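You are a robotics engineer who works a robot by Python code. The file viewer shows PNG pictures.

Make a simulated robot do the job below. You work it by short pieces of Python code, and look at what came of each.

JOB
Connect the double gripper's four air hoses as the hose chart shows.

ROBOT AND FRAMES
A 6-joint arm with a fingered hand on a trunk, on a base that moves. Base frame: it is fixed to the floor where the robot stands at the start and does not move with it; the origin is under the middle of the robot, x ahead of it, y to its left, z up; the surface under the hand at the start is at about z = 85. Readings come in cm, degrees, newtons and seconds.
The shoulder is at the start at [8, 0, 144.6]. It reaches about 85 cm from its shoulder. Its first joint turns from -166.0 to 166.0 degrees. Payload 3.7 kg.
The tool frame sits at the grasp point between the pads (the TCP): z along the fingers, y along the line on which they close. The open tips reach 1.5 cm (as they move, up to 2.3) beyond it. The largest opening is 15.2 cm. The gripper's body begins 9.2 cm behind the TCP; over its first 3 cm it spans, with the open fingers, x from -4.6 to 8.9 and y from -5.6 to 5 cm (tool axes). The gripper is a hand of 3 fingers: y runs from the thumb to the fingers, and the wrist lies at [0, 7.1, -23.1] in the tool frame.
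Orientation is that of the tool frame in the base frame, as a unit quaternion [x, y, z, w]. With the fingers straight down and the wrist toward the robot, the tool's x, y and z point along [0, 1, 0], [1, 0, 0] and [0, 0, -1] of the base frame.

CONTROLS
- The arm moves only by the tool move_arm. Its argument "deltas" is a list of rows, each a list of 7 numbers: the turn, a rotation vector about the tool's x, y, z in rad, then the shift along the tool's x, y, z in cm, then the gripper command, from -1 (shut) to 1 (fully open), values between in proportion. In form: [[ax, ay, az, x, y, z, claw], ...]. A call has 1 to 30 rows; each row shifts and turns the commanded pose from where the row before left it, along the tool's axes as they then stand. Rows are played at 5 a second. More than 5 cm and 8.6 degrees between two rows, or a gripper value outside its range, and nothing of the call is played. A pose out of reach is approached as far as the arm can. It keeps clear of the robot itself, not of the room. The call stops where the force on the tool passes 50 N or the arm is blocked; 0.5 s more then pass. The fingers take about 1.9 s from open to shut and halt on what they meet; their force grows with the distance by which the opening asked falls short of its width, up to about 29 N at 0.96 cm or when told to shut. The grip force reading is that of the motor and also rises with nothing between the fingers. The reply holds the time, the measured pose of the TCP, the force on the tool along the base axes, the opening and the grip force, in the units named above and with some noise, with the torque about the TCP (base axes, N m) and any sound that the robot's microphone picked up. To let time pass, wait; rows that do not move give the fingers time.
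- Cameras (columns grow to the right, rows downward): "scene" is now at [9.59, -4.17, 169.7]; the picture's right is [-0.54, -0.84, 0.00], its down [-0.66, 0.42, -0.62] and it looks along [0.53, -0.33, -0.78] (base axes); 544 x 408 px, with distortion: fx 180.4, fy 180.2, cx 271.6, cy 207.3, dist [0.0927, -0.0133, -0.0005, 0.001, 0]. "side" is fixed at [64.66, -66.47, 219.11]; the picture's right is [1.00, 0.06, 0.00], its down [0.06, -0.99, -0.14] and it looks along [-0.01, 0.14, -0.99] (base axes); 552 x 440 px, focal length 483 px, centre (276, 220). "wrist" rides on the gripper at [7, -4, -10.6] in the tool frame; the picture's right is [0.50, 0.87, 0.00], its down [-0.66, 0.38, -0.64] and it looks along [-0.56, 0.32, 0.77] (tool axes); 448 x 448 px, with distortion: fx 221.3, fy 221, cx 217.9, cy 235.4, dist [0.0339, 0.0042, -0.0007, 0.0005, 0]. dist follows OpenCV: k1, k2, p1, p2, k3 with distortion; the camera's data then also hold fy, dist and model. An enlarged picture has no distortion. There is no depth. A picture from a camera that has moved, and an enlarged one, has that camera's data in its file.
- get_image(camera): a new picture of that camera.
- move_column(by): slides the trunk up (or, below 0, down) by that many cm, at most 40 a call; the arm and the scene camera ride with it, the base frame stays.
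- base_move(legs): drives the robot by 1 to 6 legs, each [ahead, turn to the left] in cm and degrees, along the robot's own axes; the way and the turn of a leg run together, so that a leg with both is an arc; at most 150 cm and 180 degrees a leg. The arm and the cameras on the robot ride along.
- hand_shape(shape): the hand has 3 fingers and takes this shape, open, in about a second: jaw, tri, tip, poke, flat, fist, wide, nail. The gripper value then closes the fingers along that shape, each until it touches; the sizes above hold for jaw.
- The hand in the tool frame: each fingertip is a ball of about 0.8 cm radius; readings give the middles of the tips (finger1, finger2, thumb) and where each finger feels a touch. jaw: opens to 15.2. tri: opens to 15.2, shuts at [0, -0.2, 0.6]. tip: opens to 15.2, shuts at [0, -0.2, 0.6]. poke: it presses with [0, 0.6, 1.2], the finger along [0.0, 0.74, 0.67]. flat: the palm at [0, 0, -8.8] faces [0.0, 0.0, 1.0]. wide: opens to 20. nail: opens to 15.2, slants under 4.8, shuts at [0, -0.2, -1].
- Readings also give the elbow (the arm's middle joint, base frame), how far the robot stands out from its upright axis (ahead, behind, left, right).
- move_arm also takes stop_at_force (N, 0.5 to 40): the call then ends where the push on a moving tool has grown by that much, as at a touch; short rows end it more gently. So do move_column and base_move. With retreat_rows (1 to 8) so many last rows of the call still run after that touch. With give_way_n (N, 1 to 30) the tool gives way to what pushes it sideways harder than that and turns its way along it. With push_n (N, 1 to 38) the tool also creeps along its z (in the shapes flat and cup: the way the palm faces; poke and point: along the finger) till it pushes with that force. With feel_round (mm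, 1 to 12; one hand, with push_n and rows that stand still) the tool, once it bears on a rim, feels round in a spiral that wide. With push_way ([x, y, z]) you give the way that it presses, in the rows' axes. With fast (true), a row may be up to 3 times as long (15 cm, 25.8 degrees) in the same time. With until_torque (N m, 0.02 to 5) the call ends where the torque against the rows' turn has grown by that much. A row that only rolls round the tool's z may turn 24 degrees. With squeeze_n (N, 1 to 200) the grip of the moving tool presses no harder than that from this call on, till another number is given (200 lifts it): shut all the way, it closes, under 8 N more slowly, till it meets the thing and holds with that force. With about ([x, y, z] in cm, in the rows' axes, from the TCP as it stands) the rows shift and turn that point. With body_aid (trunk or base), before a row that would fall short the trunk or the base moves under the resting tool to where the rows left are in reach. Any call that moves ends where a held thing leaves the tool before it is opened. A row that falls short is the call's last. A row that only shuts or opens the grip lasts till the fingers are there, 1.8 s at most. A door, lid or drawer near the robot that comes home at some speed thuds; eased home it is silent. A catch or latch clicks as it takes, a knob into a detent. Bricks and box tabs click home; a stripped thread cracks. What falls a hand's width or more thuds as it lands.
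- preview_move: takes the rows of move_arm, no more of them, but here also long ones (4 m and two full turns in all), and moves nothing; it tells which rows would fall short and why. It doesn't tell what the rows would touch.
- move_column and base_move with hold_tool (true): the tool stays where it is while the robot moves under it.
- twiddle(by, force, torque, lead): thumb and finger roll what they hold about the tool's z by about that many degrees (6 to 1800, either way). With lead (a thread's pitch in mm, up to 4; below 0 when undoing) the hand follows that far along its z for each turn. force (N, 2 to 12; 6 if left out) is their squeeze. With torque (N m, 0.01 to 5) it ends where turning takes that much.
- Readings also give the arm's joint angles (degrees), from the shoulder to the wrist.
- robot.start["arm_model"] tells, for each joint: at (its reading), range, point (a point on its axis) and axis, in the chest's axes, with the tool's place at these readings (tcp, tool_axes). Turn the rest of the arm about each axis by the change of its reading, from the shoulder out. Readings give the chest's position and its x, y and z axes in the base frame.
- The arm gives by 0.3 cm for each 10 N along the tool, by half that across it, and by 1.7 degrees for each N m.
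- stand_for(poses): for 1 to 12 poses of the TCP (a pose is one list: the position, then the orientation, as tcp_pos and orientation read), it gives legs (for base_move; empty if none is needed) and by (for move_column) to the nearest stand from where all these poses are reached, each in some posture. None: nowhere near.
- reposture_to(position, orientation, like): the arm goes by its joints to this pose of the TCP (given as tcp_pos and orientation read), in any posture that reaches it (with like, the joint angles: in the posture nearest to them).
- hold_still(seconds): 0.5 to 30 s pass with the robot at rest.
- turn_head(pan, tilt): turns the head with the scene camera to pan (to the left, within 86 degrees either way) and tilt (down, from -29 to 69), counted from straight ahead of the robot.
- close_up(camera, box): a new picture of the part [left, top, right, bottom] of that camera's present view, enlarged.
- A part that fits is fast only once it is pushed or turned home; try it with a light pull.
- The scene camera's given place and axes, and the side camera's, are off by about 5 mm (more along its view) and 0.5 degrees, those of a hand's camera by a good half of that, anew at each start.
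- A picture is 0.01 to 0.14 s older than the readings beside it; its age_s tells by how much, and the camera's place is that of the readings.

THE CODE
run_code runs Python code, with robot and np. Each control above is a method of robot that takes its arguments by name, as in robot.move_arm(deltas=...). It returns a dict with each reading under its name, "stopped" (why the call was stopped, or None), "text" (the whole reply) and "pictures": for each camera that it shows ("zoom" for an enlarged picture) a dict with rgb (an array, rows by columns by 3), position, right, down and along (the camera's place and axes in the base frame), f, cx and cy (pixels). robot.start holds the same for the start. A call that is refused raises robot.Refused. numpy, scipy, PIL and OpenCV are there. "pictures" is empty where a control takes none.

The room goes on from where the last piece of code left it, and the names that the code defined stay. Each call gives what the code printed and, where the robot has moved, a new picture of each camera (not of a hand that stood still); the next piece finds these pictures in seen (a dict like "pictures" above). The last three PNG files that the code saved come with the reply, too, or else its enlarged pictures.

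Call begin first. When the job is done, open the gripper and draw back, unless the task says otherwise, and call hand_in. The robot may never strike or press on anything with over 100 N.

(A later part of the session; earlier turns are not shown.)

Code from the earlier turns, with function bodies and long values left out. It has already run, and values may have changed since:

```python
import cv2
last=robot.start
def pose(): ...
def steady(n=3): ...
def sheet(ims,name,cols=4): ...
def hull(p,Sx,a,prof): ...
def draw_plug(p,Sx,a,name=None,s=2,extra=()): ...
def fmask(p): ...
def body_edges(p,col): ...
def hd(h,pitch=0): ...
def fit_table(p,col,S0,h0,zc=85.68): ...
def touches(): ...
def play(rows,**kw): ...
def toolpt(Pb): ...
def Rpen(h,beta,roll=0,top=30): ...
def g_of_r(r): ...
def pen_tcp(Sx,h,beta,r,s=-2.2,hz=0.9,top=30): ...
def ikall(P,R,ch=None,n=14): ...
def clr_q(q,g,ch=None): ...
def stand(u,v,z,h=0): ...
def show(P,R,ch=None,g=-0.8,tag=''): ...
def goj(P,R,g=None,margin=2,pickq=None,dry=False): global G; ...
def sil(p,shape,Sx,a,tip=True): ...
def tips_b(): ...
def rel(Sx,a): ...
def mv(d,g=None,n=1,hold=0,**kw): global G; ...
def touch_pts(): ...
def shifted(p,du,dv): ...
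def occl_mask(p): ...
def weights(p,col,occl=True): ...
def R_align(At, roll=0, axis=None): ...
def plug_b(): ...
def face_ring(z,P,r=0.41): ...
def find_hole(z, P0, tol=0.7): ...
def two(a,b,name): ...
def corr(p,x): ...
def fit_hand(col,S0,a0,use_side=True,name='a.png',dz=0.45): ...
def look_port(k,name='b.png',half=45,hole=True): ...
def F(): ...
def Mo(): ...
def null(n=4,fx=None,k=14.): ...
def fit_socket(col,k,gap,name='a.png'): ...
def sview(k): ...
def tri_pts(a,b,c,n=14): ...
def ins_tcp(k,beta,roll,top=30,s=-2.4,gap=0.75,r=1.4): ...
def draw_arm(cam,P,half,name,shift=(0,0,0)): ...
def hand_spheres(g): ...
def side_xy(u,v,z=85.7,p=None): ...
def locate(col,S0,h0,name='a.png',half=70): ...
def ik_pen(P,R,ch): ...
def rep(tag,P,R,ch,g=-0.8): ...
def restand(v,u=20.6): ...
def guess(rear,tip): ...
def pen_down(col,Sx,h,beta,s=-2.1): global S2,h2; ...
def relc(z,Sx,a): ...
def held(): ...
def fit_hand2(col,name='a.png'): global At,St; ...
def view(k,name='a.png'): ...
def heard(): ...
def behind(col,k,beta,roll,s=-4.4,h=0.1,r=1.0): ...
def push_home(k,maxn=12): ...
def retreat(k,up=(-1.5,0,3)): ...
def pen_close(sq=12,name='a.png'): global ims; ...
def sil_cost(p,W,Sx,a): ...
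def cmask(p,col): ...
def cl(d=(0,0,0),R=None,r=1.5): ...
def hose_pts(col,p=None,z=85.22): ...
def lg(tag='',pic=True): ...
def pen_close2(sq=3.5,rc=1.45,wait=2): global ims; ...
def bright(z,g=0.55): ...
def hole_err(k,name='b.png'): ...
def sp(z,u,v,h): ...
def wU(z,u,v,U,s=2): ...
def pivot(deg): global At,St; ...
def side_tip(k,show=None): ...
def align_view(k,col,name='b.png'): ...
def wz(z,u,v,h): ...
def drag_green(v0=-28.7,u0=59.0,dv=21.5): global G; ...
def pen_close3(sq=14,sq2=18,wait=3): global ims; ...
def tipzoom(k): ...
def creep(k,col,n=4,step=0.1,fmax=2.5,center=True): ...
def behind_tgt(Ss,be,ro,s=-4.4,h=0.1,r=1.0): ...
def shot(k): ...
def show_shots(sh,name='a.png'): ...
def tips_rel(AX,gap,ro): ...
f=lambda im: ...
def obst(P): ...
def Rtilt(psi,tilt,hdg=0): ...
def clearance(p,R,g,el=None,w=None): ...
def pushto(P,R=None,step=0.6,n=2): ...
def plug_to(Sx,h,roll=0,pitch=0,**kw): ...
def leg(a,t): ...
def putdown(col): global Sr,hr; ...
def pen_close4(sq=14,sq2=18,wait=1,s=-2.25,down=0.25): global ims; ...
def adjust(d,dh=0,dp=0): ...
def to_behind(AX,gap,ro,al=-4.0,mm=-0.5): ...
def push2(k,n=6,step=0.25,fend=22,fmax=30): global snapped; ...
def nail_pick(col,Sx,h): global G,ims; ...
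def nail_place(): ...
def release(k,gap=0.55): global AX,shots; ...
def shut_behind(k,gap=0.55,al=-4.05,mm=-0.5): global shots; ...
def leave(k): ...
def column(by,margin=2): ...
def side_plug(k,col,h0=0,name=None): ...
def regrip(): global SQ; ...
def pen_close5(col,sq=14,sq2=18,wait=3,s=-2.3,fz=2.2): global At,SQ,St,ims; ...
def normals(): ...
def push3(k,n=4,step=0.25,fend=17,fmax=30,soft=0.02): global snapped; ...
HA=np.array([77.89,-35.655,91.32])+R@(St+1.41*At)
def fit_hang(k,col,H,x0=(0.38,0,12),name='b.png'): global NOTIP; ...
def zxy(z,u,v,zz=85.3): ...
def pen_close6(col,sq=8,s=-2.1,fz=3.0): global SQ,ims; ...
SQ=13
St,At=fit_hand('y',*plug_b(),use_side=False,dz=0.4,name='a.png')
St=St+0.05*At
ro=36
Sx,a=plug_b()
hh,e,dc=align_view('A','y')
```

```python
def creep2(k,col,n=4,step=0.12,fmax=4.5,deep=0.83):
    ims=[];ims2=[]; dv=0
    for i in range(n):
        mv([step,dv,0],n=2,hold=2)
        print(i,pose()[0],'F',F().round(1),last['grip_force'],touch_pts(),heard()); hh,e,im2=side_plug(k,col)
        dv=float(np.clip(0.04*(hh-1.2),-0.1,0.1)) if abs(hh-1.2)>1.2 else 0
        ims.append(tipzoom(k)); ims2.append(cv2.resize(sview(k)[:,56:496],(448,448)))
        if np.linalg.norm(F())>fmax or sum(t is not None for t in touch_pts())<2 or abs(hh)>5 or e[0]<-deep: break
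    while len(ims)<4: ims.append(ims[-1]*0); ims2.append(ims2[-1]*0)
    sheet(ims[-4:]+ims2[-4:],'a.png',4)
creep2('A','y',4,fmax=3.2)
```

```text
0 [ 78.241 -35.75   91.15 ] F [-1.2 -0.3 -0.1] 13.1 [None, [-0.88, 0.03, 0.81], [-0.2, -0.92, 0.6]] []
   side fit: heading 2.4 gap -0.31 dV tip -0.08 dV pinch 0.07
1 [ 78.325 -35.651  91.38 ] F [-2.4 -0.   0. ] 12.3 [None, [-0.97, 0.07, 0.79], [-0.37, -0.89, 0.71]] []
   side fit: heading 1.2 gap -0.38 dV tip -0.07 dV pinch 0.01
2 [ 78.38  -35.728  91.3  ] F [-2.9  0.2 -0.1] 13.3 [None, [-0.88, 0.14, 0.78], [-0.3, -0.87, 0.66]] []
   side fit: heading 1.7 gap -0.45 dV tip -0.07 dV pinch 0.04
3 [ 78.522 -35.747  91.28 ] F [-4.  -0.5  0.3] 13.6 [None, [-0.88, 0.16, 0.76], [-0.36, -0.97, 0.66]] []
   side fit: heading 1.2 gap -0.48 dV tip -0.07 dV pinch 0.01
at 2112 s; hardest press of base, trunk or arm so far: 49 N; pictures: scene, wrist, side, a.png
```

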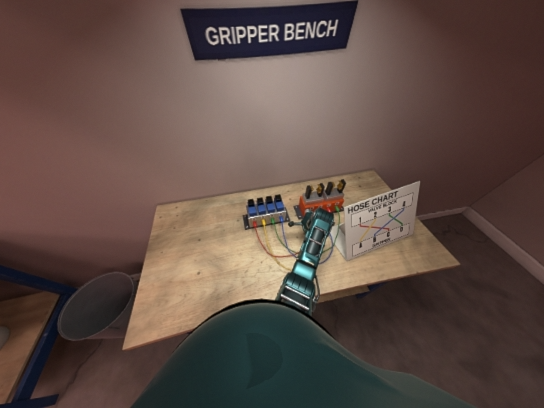

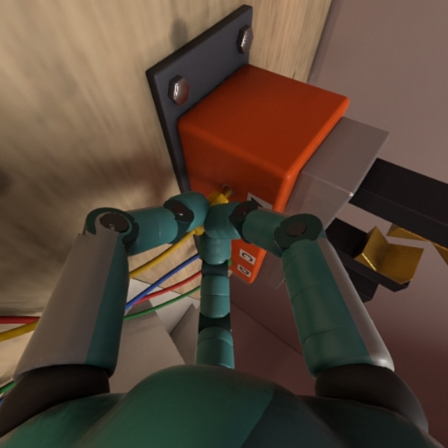

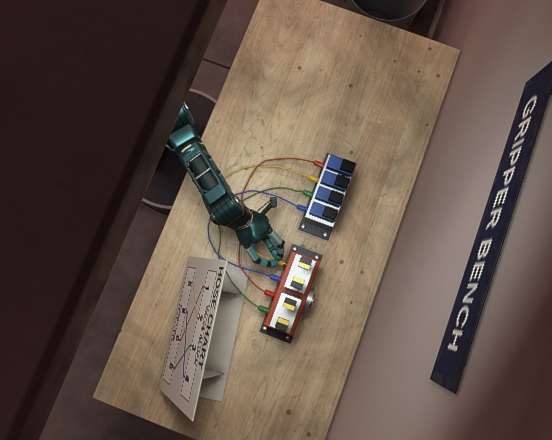

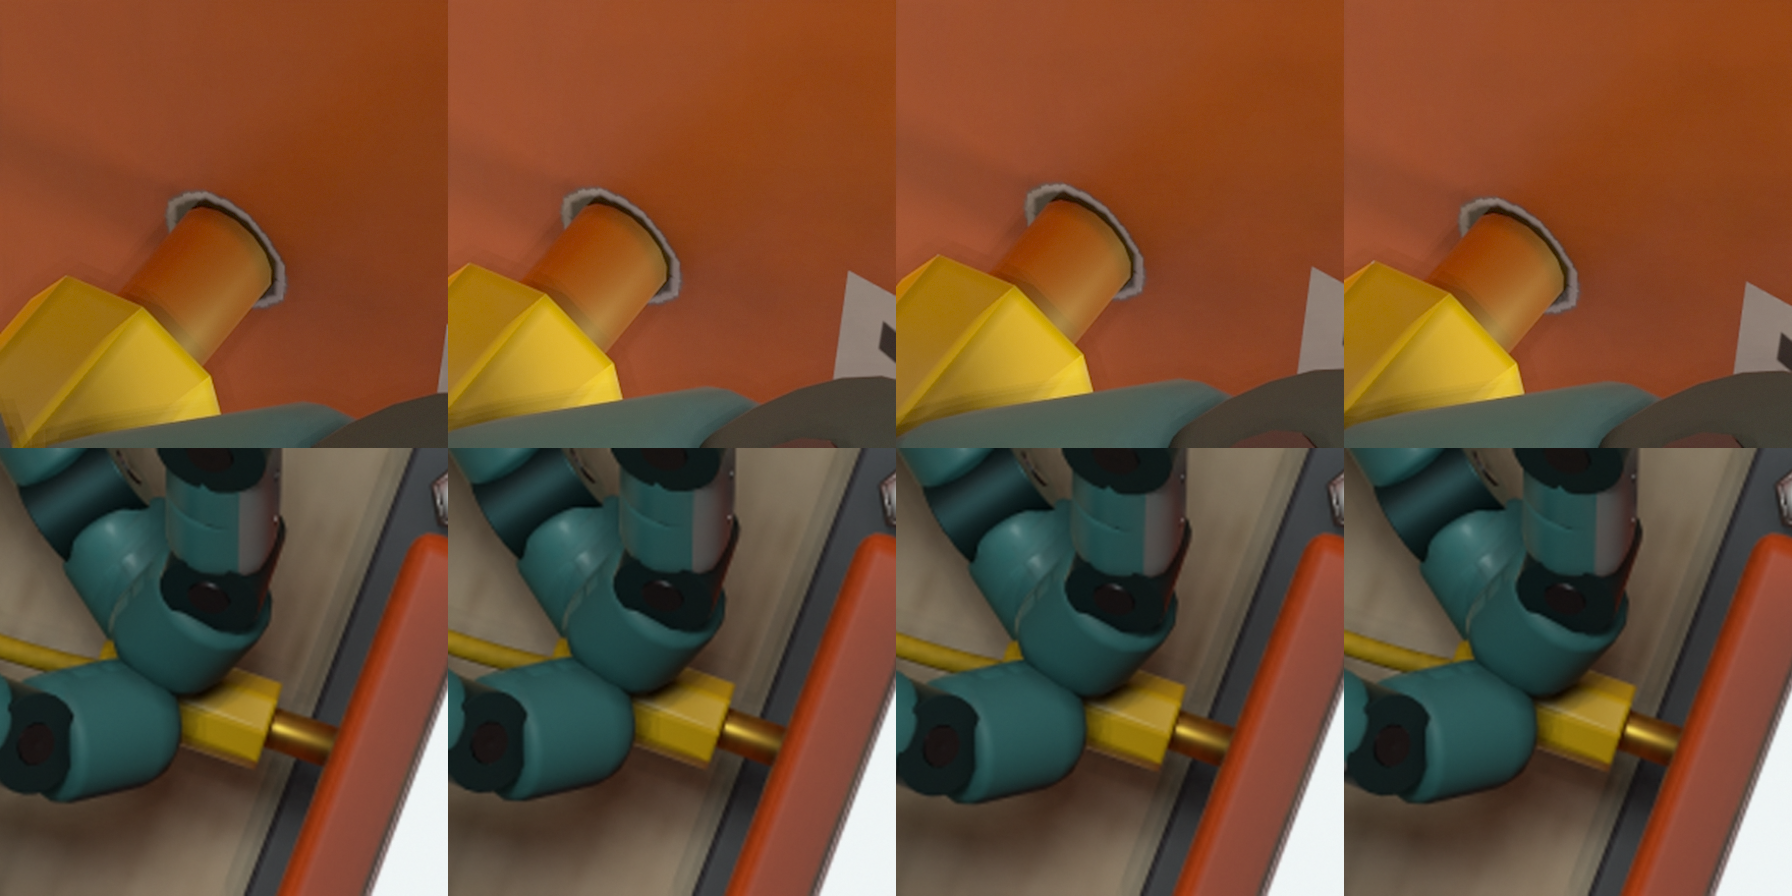

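```python
creep2('A','y',4,step=0.11,fmax=6.2)
```

```text
0 [ 78.623 -35.799  91.26 ] F [-4.4 -0.   0.1] 12.6 [None, [-0.9, 0.14, 0.81], [-0.29, -0.9, 0.71]] []
   side fit: heading 0.5 gap -0.67 dV tip -0.03 dV pinch -0.00
1 [ 78.657 -35.809  91.25 ] F [-3.6  0.3  0.2] 13.4 [None, [-0.93, 0.07, 0.78], [-0.38, -0.89, 0.71]] []
   side fit: heading 0.7 gap -0.71 dV tip -0.04 dV pinch 0.00
2 [ 78.686 -35.769  91.3  ] F [-4.7  1.1  0. ] 13.0 [None, [-0.95, 0.07, 0.83], [-0.21, -0.93, 0.76]] []
   side fit: heading 1.1 gap -0.74 dV tip -0.04 dV pinch 0.03
3 [ 78.782 -35.739  91.32 ] F [-5.4 -0.1  0.4] 12.2 [None, [-0.87, 0.05, 0.8], [-0.23, -0.95, 0.73]] []
   side fit: heading 2.2 gap -0.76 dV tip -0.09 dV pinch 0.05
at 2115 s; hardest press of base, trunk or arm so far: 49 N; pictures: scene, wrist, side, a.png
```

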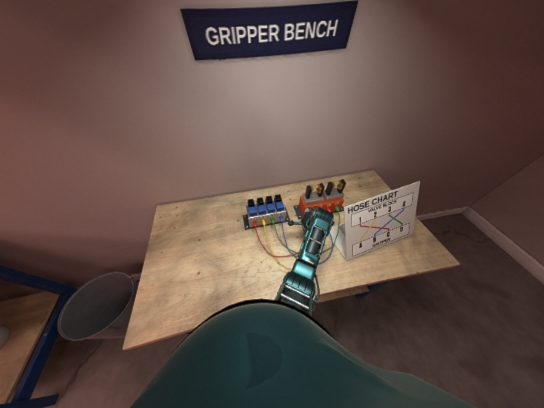

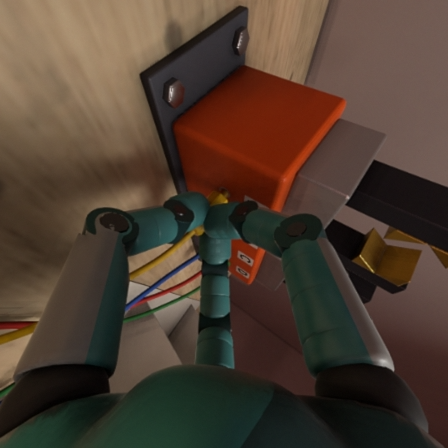

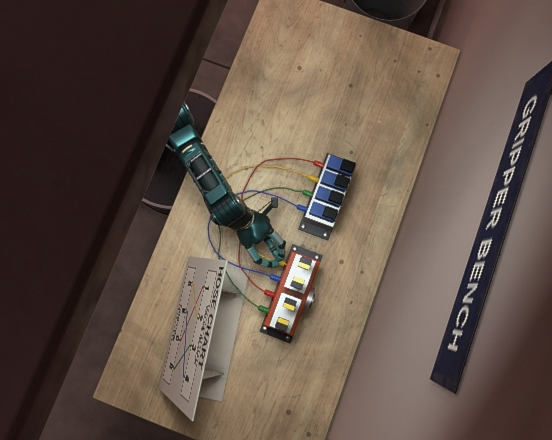

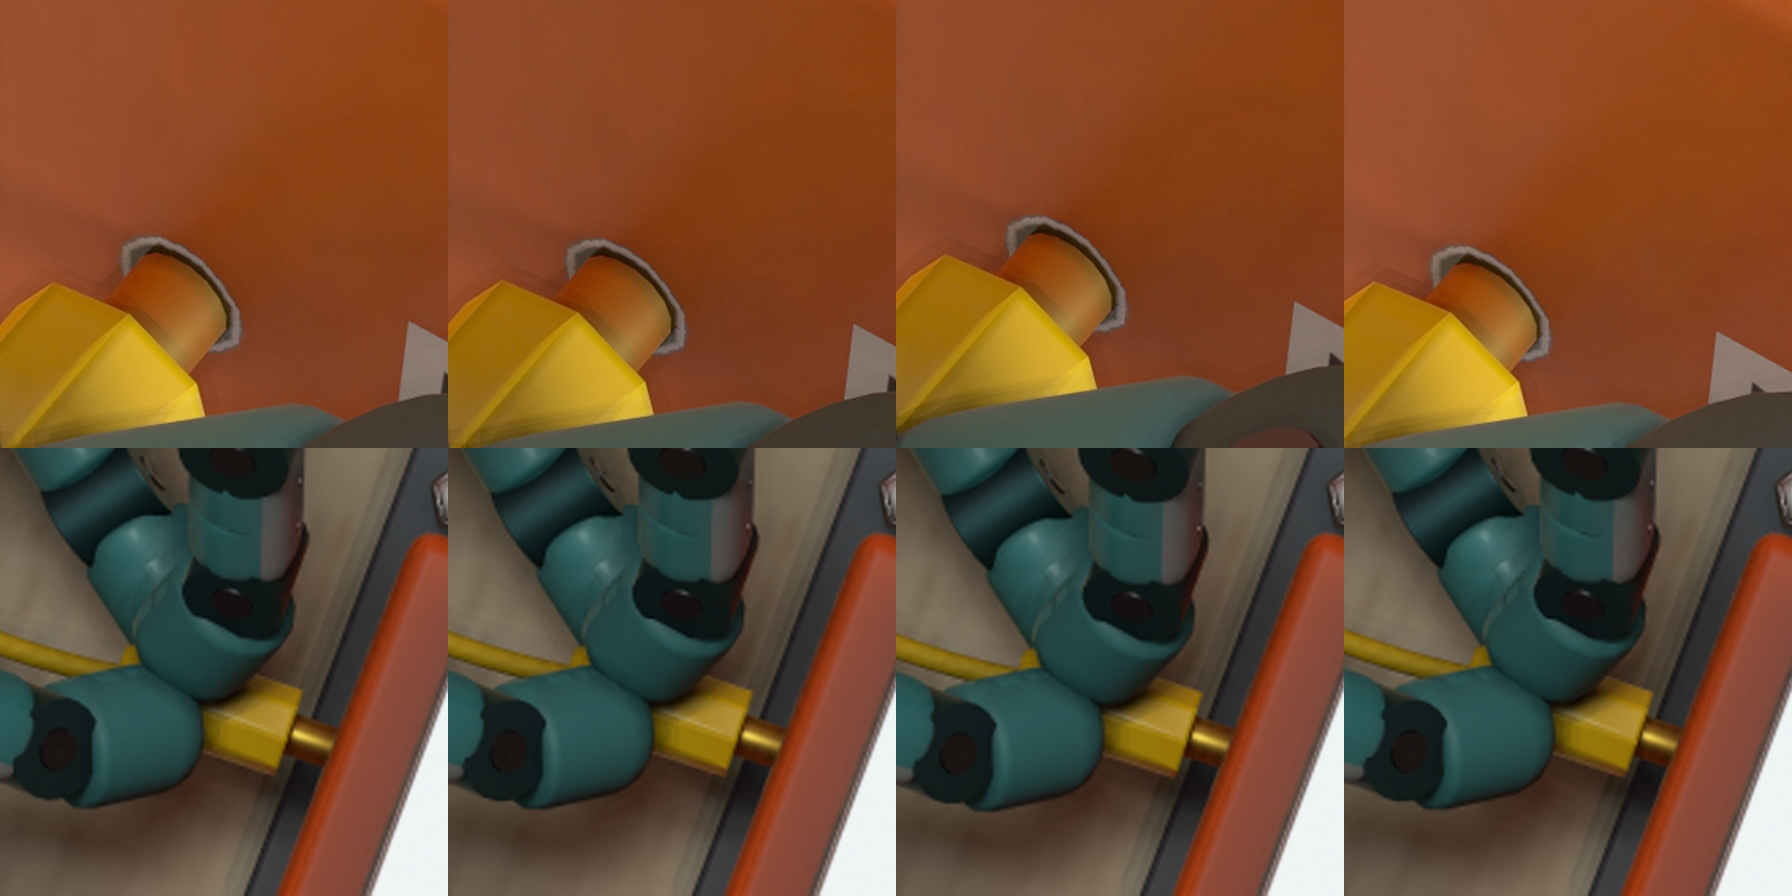

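```python
creep2('A','y',3,step=0.11,fmax=7.3,deep=0.85)
```

```text
0 [ 78.804 -35.743  91.28 ] F [-6.7  0.6  0.3] 12.7 [None, [-0.9, 0.11, 0.79], [-0.3, -0.88, 0.73]] []
   side fit: heading 2.4 gap -0.80 dV tip -0.11 dV pinch 0.04
1 [ 78.858 -35.747  91.26 ] F [-8.   0.2  0.8] 13.0 [None, [-0.92, 0.08, 0.84], [-0.33, -0.92, 0.8]] []
   side fit: heading 0.8 gap -0.86 dV tip -0.05 dV pinch -0.00
at 2117 s; hardest press of base, trunk or arm so far: 49 N; pictures: scene, wrist, side, a.png
```

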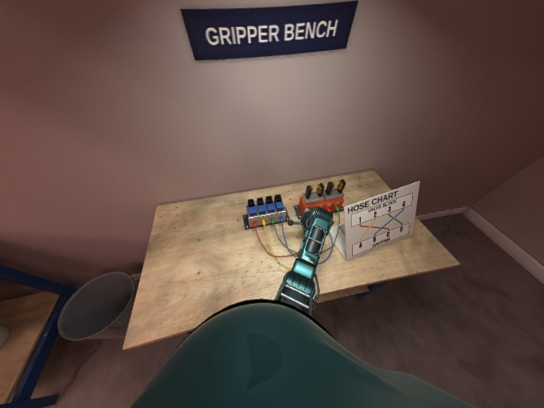

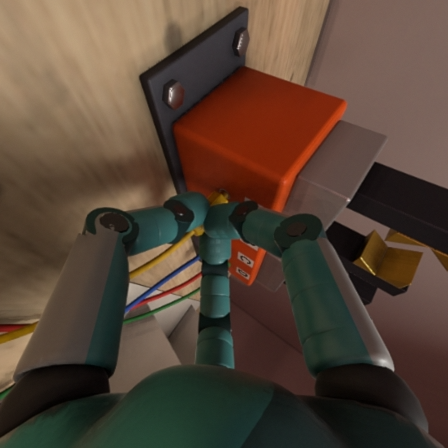

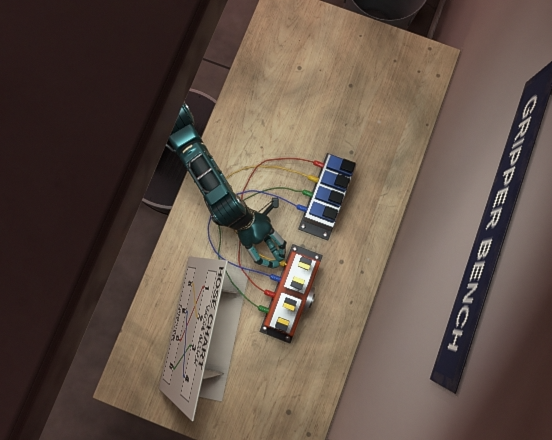

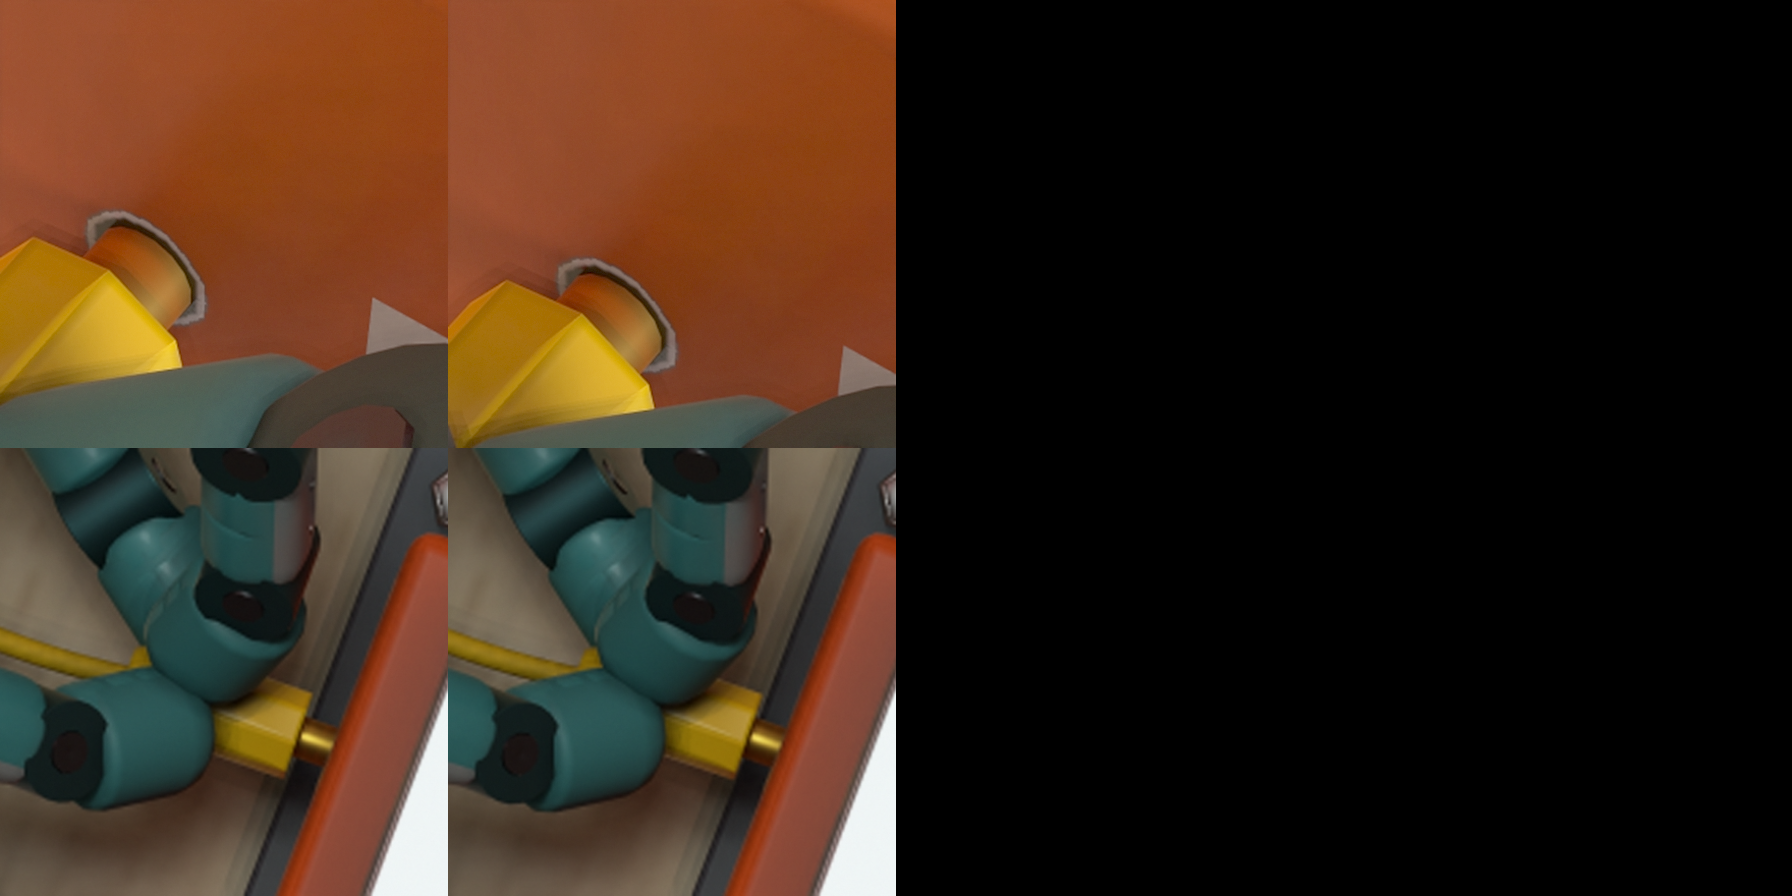

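```python
for i in range(4):
    if F()[0]>-1.8: break
    mv([-0.13,0,0],hold=2); print(F().round(1),end=' ')
steady(1); Sx,a=plug_b(); AX=Sx+[0.55,0,0]; print('AX',AX,a,F())
shots=[]
mv([0,0,0],g_of_r(1.62),hold=5,squeeze_n=6); print(F(),touch_pts()); shots.append(shot('A'))
mv([-0.6,0,0],g_of_r(2.1),n=3,hold=3); print(F(),touch_pts()); shots.append(shot('A'))
mv([-0.8,0,0],g_of_r(2.25),n=3,hold=2); print(F(),touch_pts()); shots.append(shot('A'))
print(tips_rel(AX,0.55,ro)); show_shots(shots)
steady(1); Sh,ah,mh,wh,T=fit_hang('A','y',HA,(0.85,1,3))
```

```text
[-6.1  0.2  0.7] [-4.7  0.9  0.6] [-2.9  0.7  0.4] [-0.8  0.4 -0.2] AX [ 81.314 -36.463  90.278] [ 1.    -0.008  0.001] [-0.556  0.204  0.02 ]
[0.045 0.496 0.3  ] [None, None, [-0.59, -0.97, 0.77]]
[ 0.143 -0.291  0.15 ] [None, None, None]
[-0.049 -0.246  0.12 ] [None, None, None]
[[-1.57, 2.64, 0.03], [-3.72, 0.17, 1.91], [-3.87, 0.21, -2.0]]
depth 0.87 heading 1.0 pitch 0.6 off [ 0.02  0.01 -0.04  0.04]
   tips (along,m,w) [[-1.53, 2.64, -0.0], [-3.76, 0.22, 1.87], [-3.86, 0.25, -2.05]]
at 2125 s; hardest press of base, trunk or arm so far: 49 N; pictures: scene, wrist, side, a.png, b.png
```

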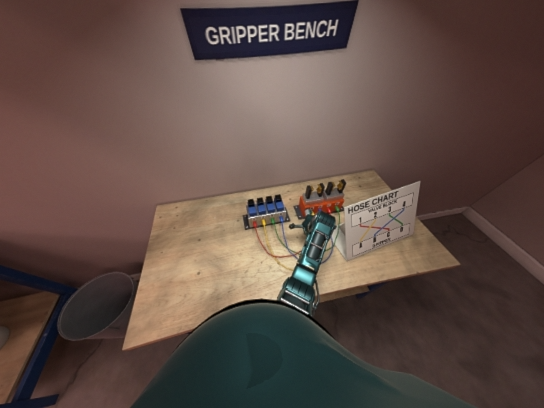

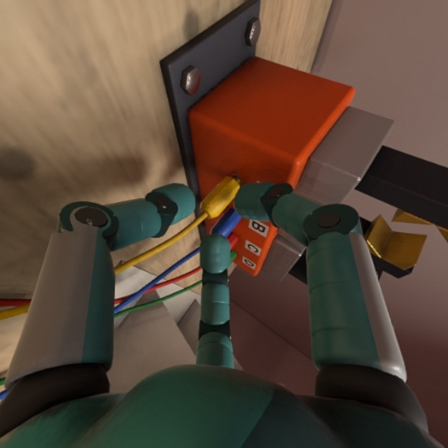

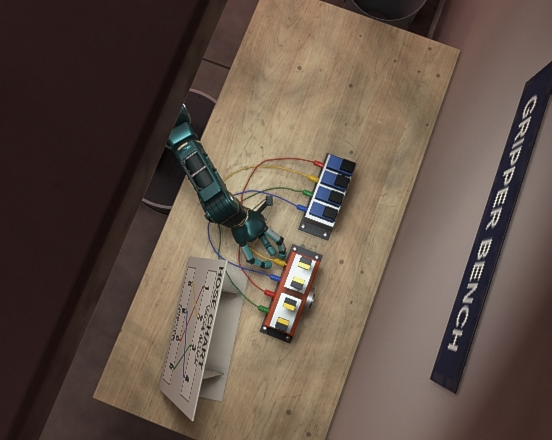

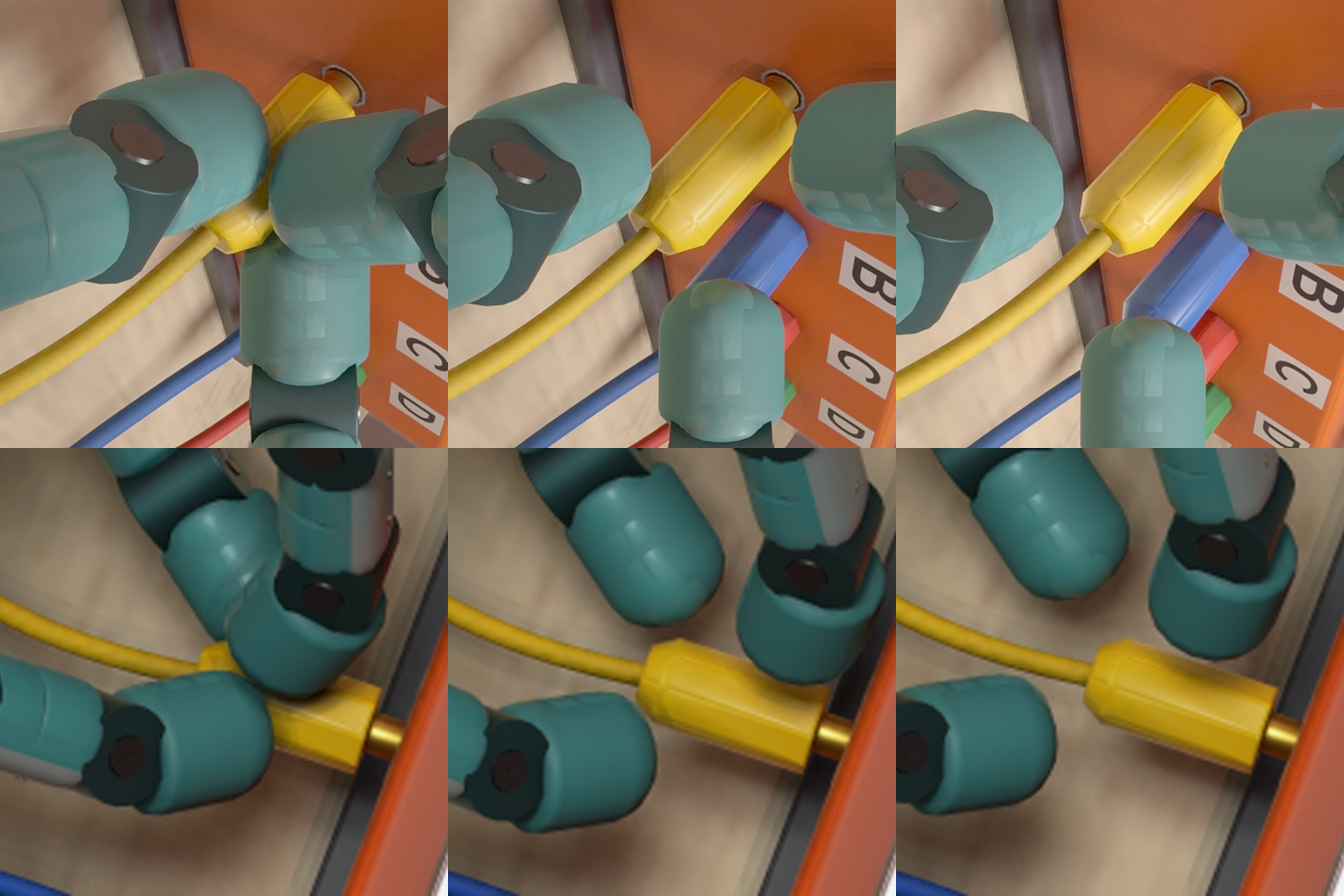

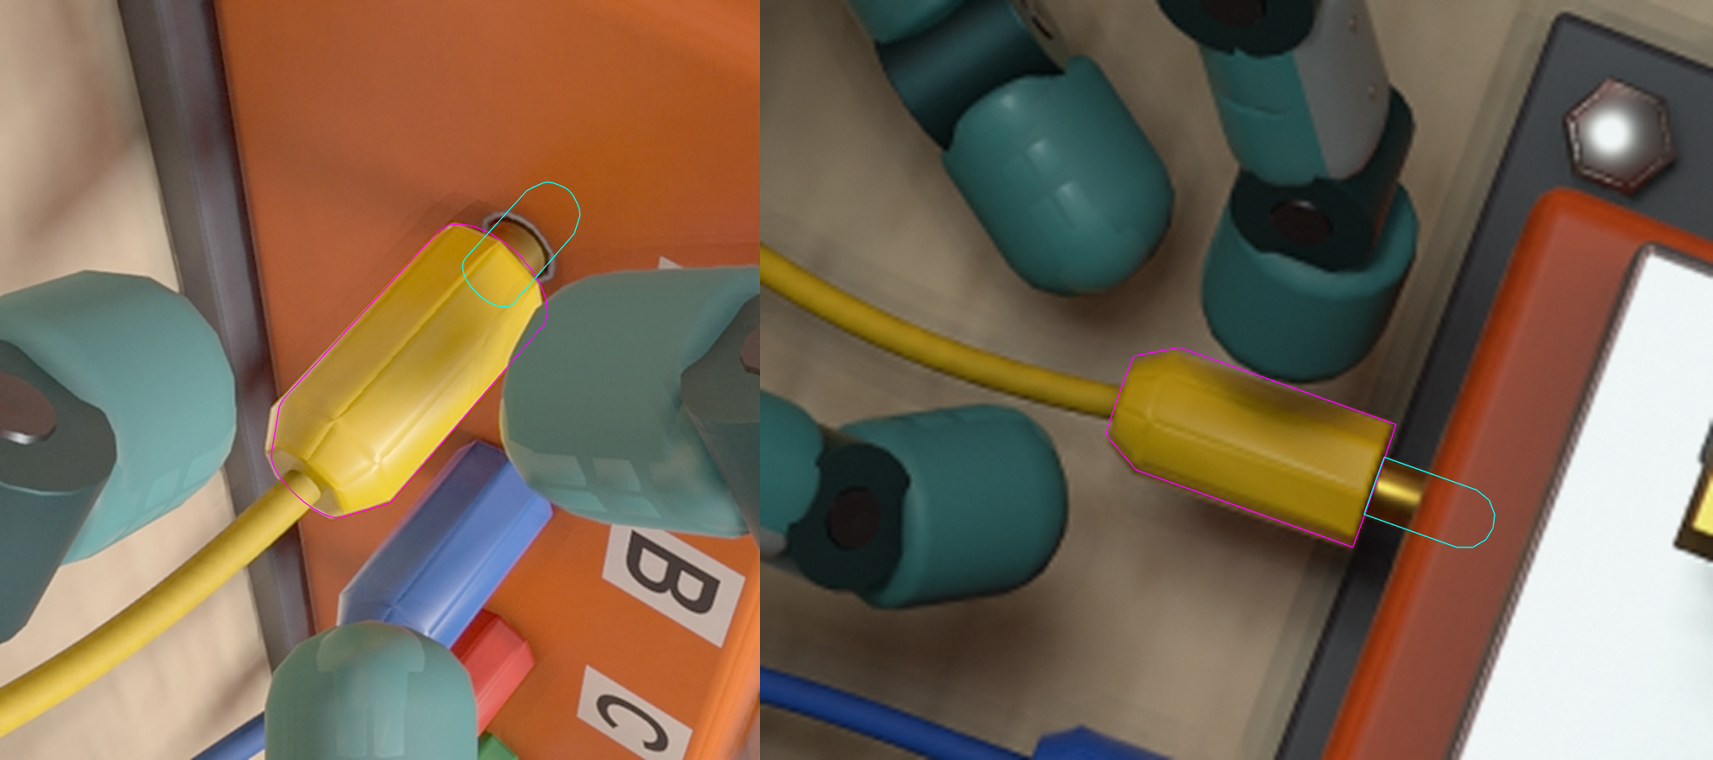

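```python
m=np.array([0,np.sin(np.radians(ro)),np.cos(np.radians(ro))]); w=np.array([0,-m[2],m[1]])
to_behind(AX,0.55,ro,-4.5,-0.2); shots=[shot('A')]
to_behind(AX,0.55,ro,-4.45,-0.9); shots.append(shot('A'))
mv([0,0,0],g_of_r(1.6),hold=4,squeeze_n=6); print(F(),touch_pts(),last['grip_force'],tips_rel(AX,0.55,ro)); shots.append(shot('A'))
mv([0,0,0],-1,hold=5,squeeze_n=6); print(F(),touch_pts(),last['grip_force'],tips_rel(AX,0.55,ro)); shots.append(shot('A'))
show_shots(shots)
```

```text
clear [-0.7 -0.2 -0.3] 0.01 {'table': (2.9, 9), 'grip': (2.3, 0), 'plugs': (2.3, 4)}
[[-2.17, 2.06, 0.02], [-4.32, -0.41, 1.91], [-4.47, -0.36, -2.01]] [ 0.223  0.059 -0.1  ]
clear [-0.1 -0.3 -0.4] 0.01 {'table': (2.3, 9), 'grip': (2.3, 0), 'plugs': (1.8, 4)}
[[-2.37, 1.6, 0.24], [-4.52, -0.87, 2.12], [-4.66, -0.83, -1.79]] [ 0.08  -0.122 -0.16 ]
[-0.409  0.135 -0.1  ] [None, None, None] 0.1 [[-2.71, 1.29, 0.16], [-4.47, -0.67, 1.55], [-4.49, -0.63, -1.27]]
[-1.665  0.874  0.34 ] [None, None, None] 5.8 [[-3.41, 0.68, 0.08], [-3.97, -0.5, 0.8], [-3.93, -0.55, -0.57]]
at 2132 s; hardest press of base, trunk or arm so far: 49 N; pictures: scene, wrist, side, a.png
```

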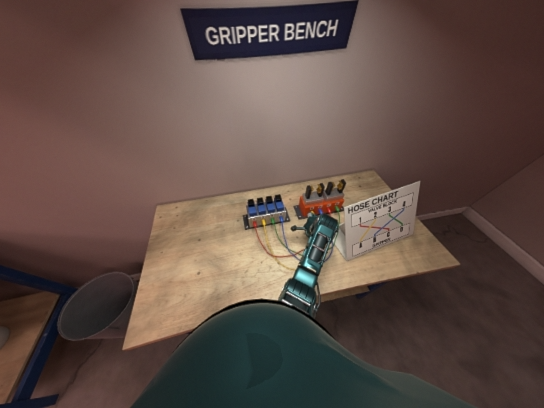

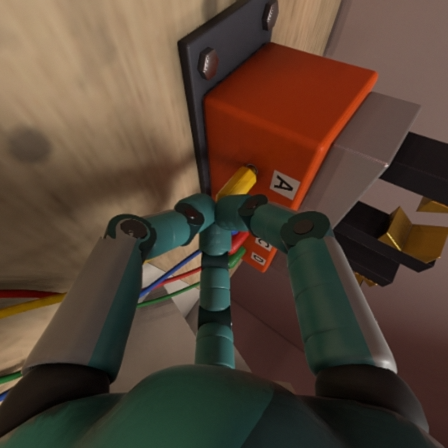

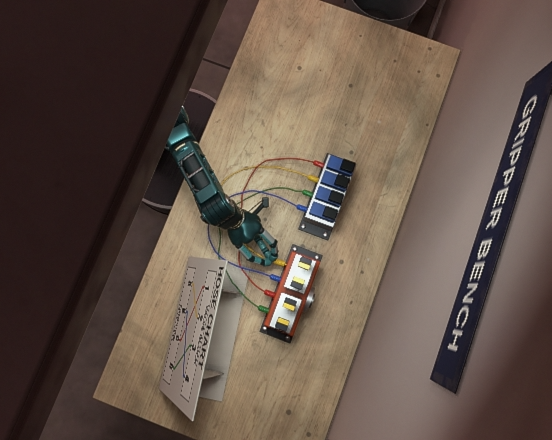

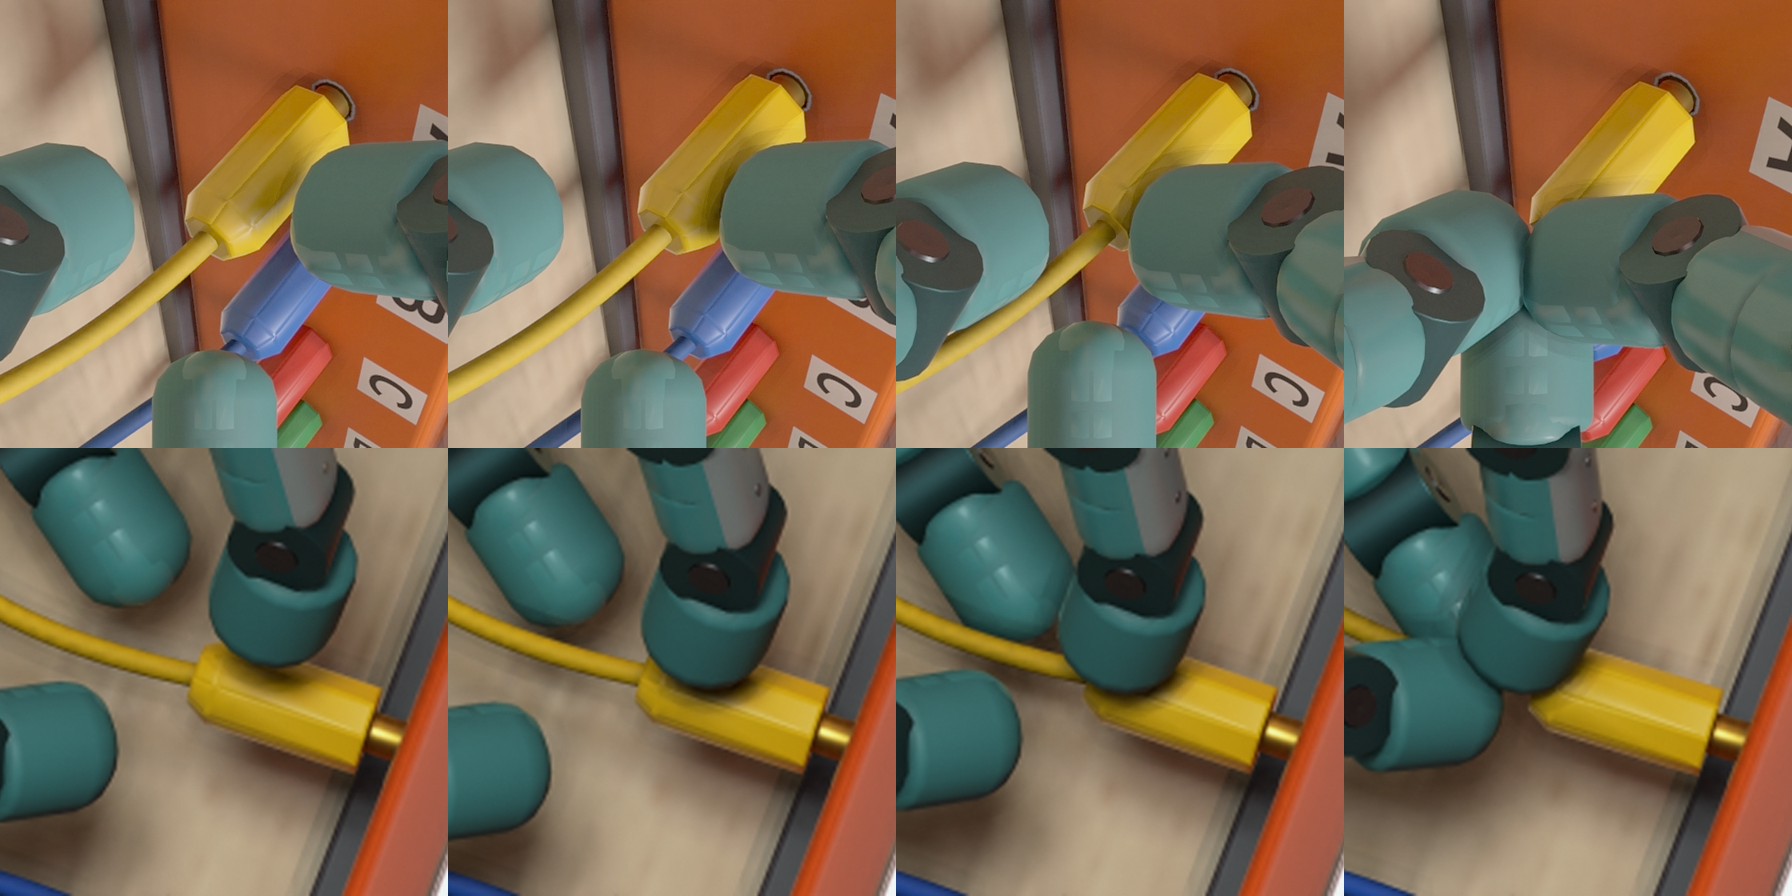

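```python
snapped=False; mv(0.05*m,hold=1); push3('A',4,fmax=24)
```

```text
0 [-5.5  0.5 -0.1] m,w force 0.2 -0.4 [[-3.4, 0.61, 0.15], [-3.92, -0.52, 0.9], [-3.92, -0.62, -0.5]] 6.1 [None, None, None] []
1 [-9.   0.1  0. ] m,w force 0.0 -0.0 [[-3.26, 0.8, 0.11], [-3.8, -0.2, 0.84], [-3.79, -0.42, -0.54]] 6.0 [None, None, None] []
2 [-10.9   0.6   0. ] m,w force 0.4 -0.4 [[-3.37, 0.79, 0.11], [-3.7, -0.33, 0.74], [-3.74, -0.45, -0.57]] 6.3 [None, None, None] []
3 [-13.7   0.9   0.3] m,w force 0.8 -0.6 [[-3.52, 0.78, 0.28], [-3.84, -0.33, 0.83], [-3.88, -0.45, -0.48]] 5.8 [[0.31, -0.47, -0.07], None, None] []
at 2137 s; hardest press of base, trunk or arm so far: 49 N; pictures: scene, wrist, side, a.png
```

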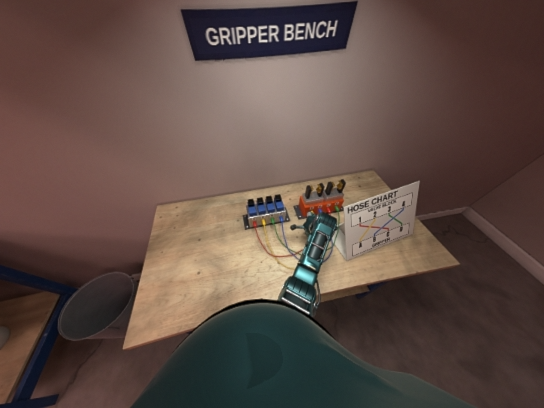

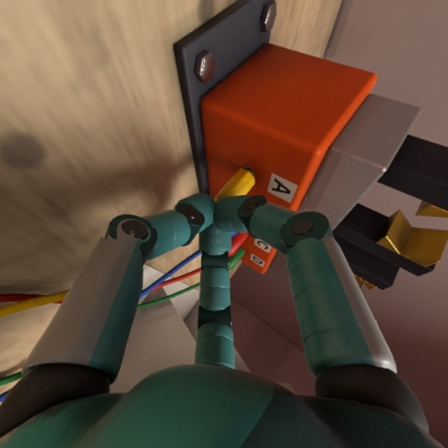

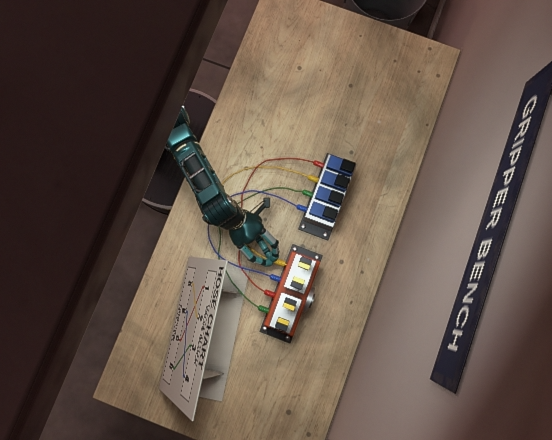

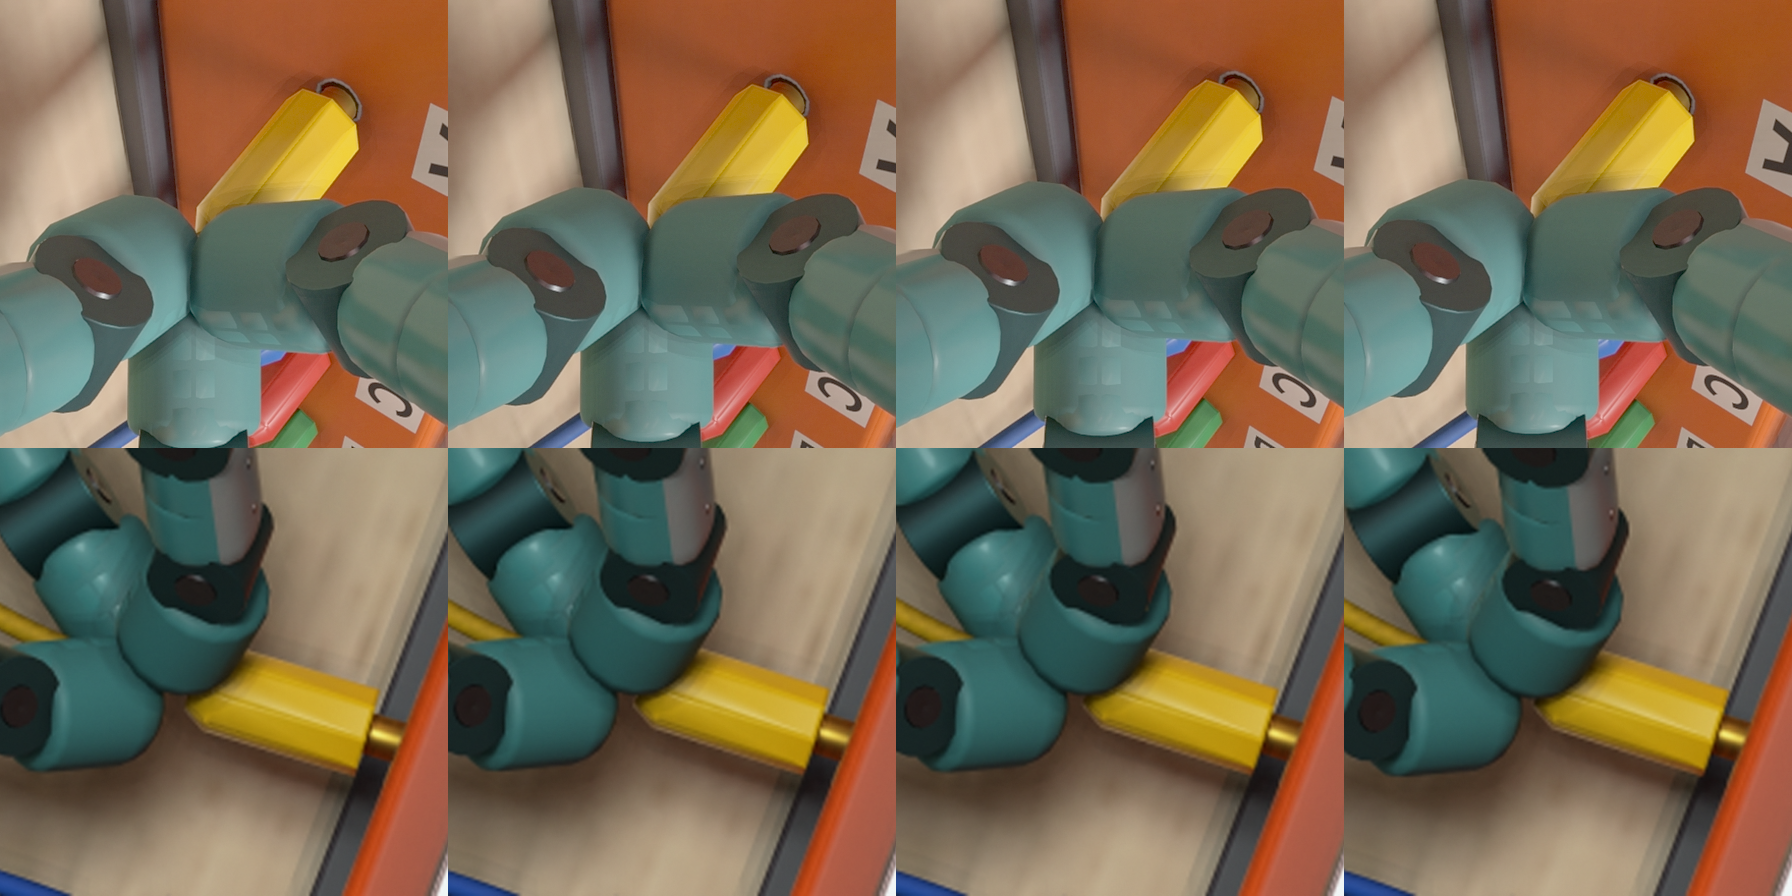

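```python
push3('A',4,fend=17,fmax=24)
```

```text
0 [-10.9  -0.    0.2] m,w force 0.1 0.1 [[-2.86, 0.74, 0.08], [-3.22, -0.42, 0.75], [-3.26, -0.54, -0.55]] 5.5 [None, None, None] ['heard: snap']
1 [-13.    0.9   0.8] m,w force 1.2 -0.2 [[-2.95, 0.75, 0.11], [-3.31, -0.22, 0.71], [-3.25, -0.44, -0.66]] 5.3 [[0.26, -0.46, -0.18], None, None] []
2 [-16.    0.8   1.2] m,w force 1.4 0.0 [[-2.83, 0.74, -0.16], [-3.19, -0.35, 0.59], [-3.2, -0.48, -0.71]] 5.6 [[0.3, -0.61, -0.01], None, None] []
3 [-19.4   1.1   0.6] m,w force 1.2 -0.5 [[-2.69, 0.73, -0.02], [-2.98, -0.22, 0.65], [-2.91, -0.44, -0.66]] 5.8 [[0.34, -0.57, 0.05], None, None] []
at 2141 s; hardest press of base, trunk or arm so far: 49 N; pictures: scene, wrist, side, a.png
```

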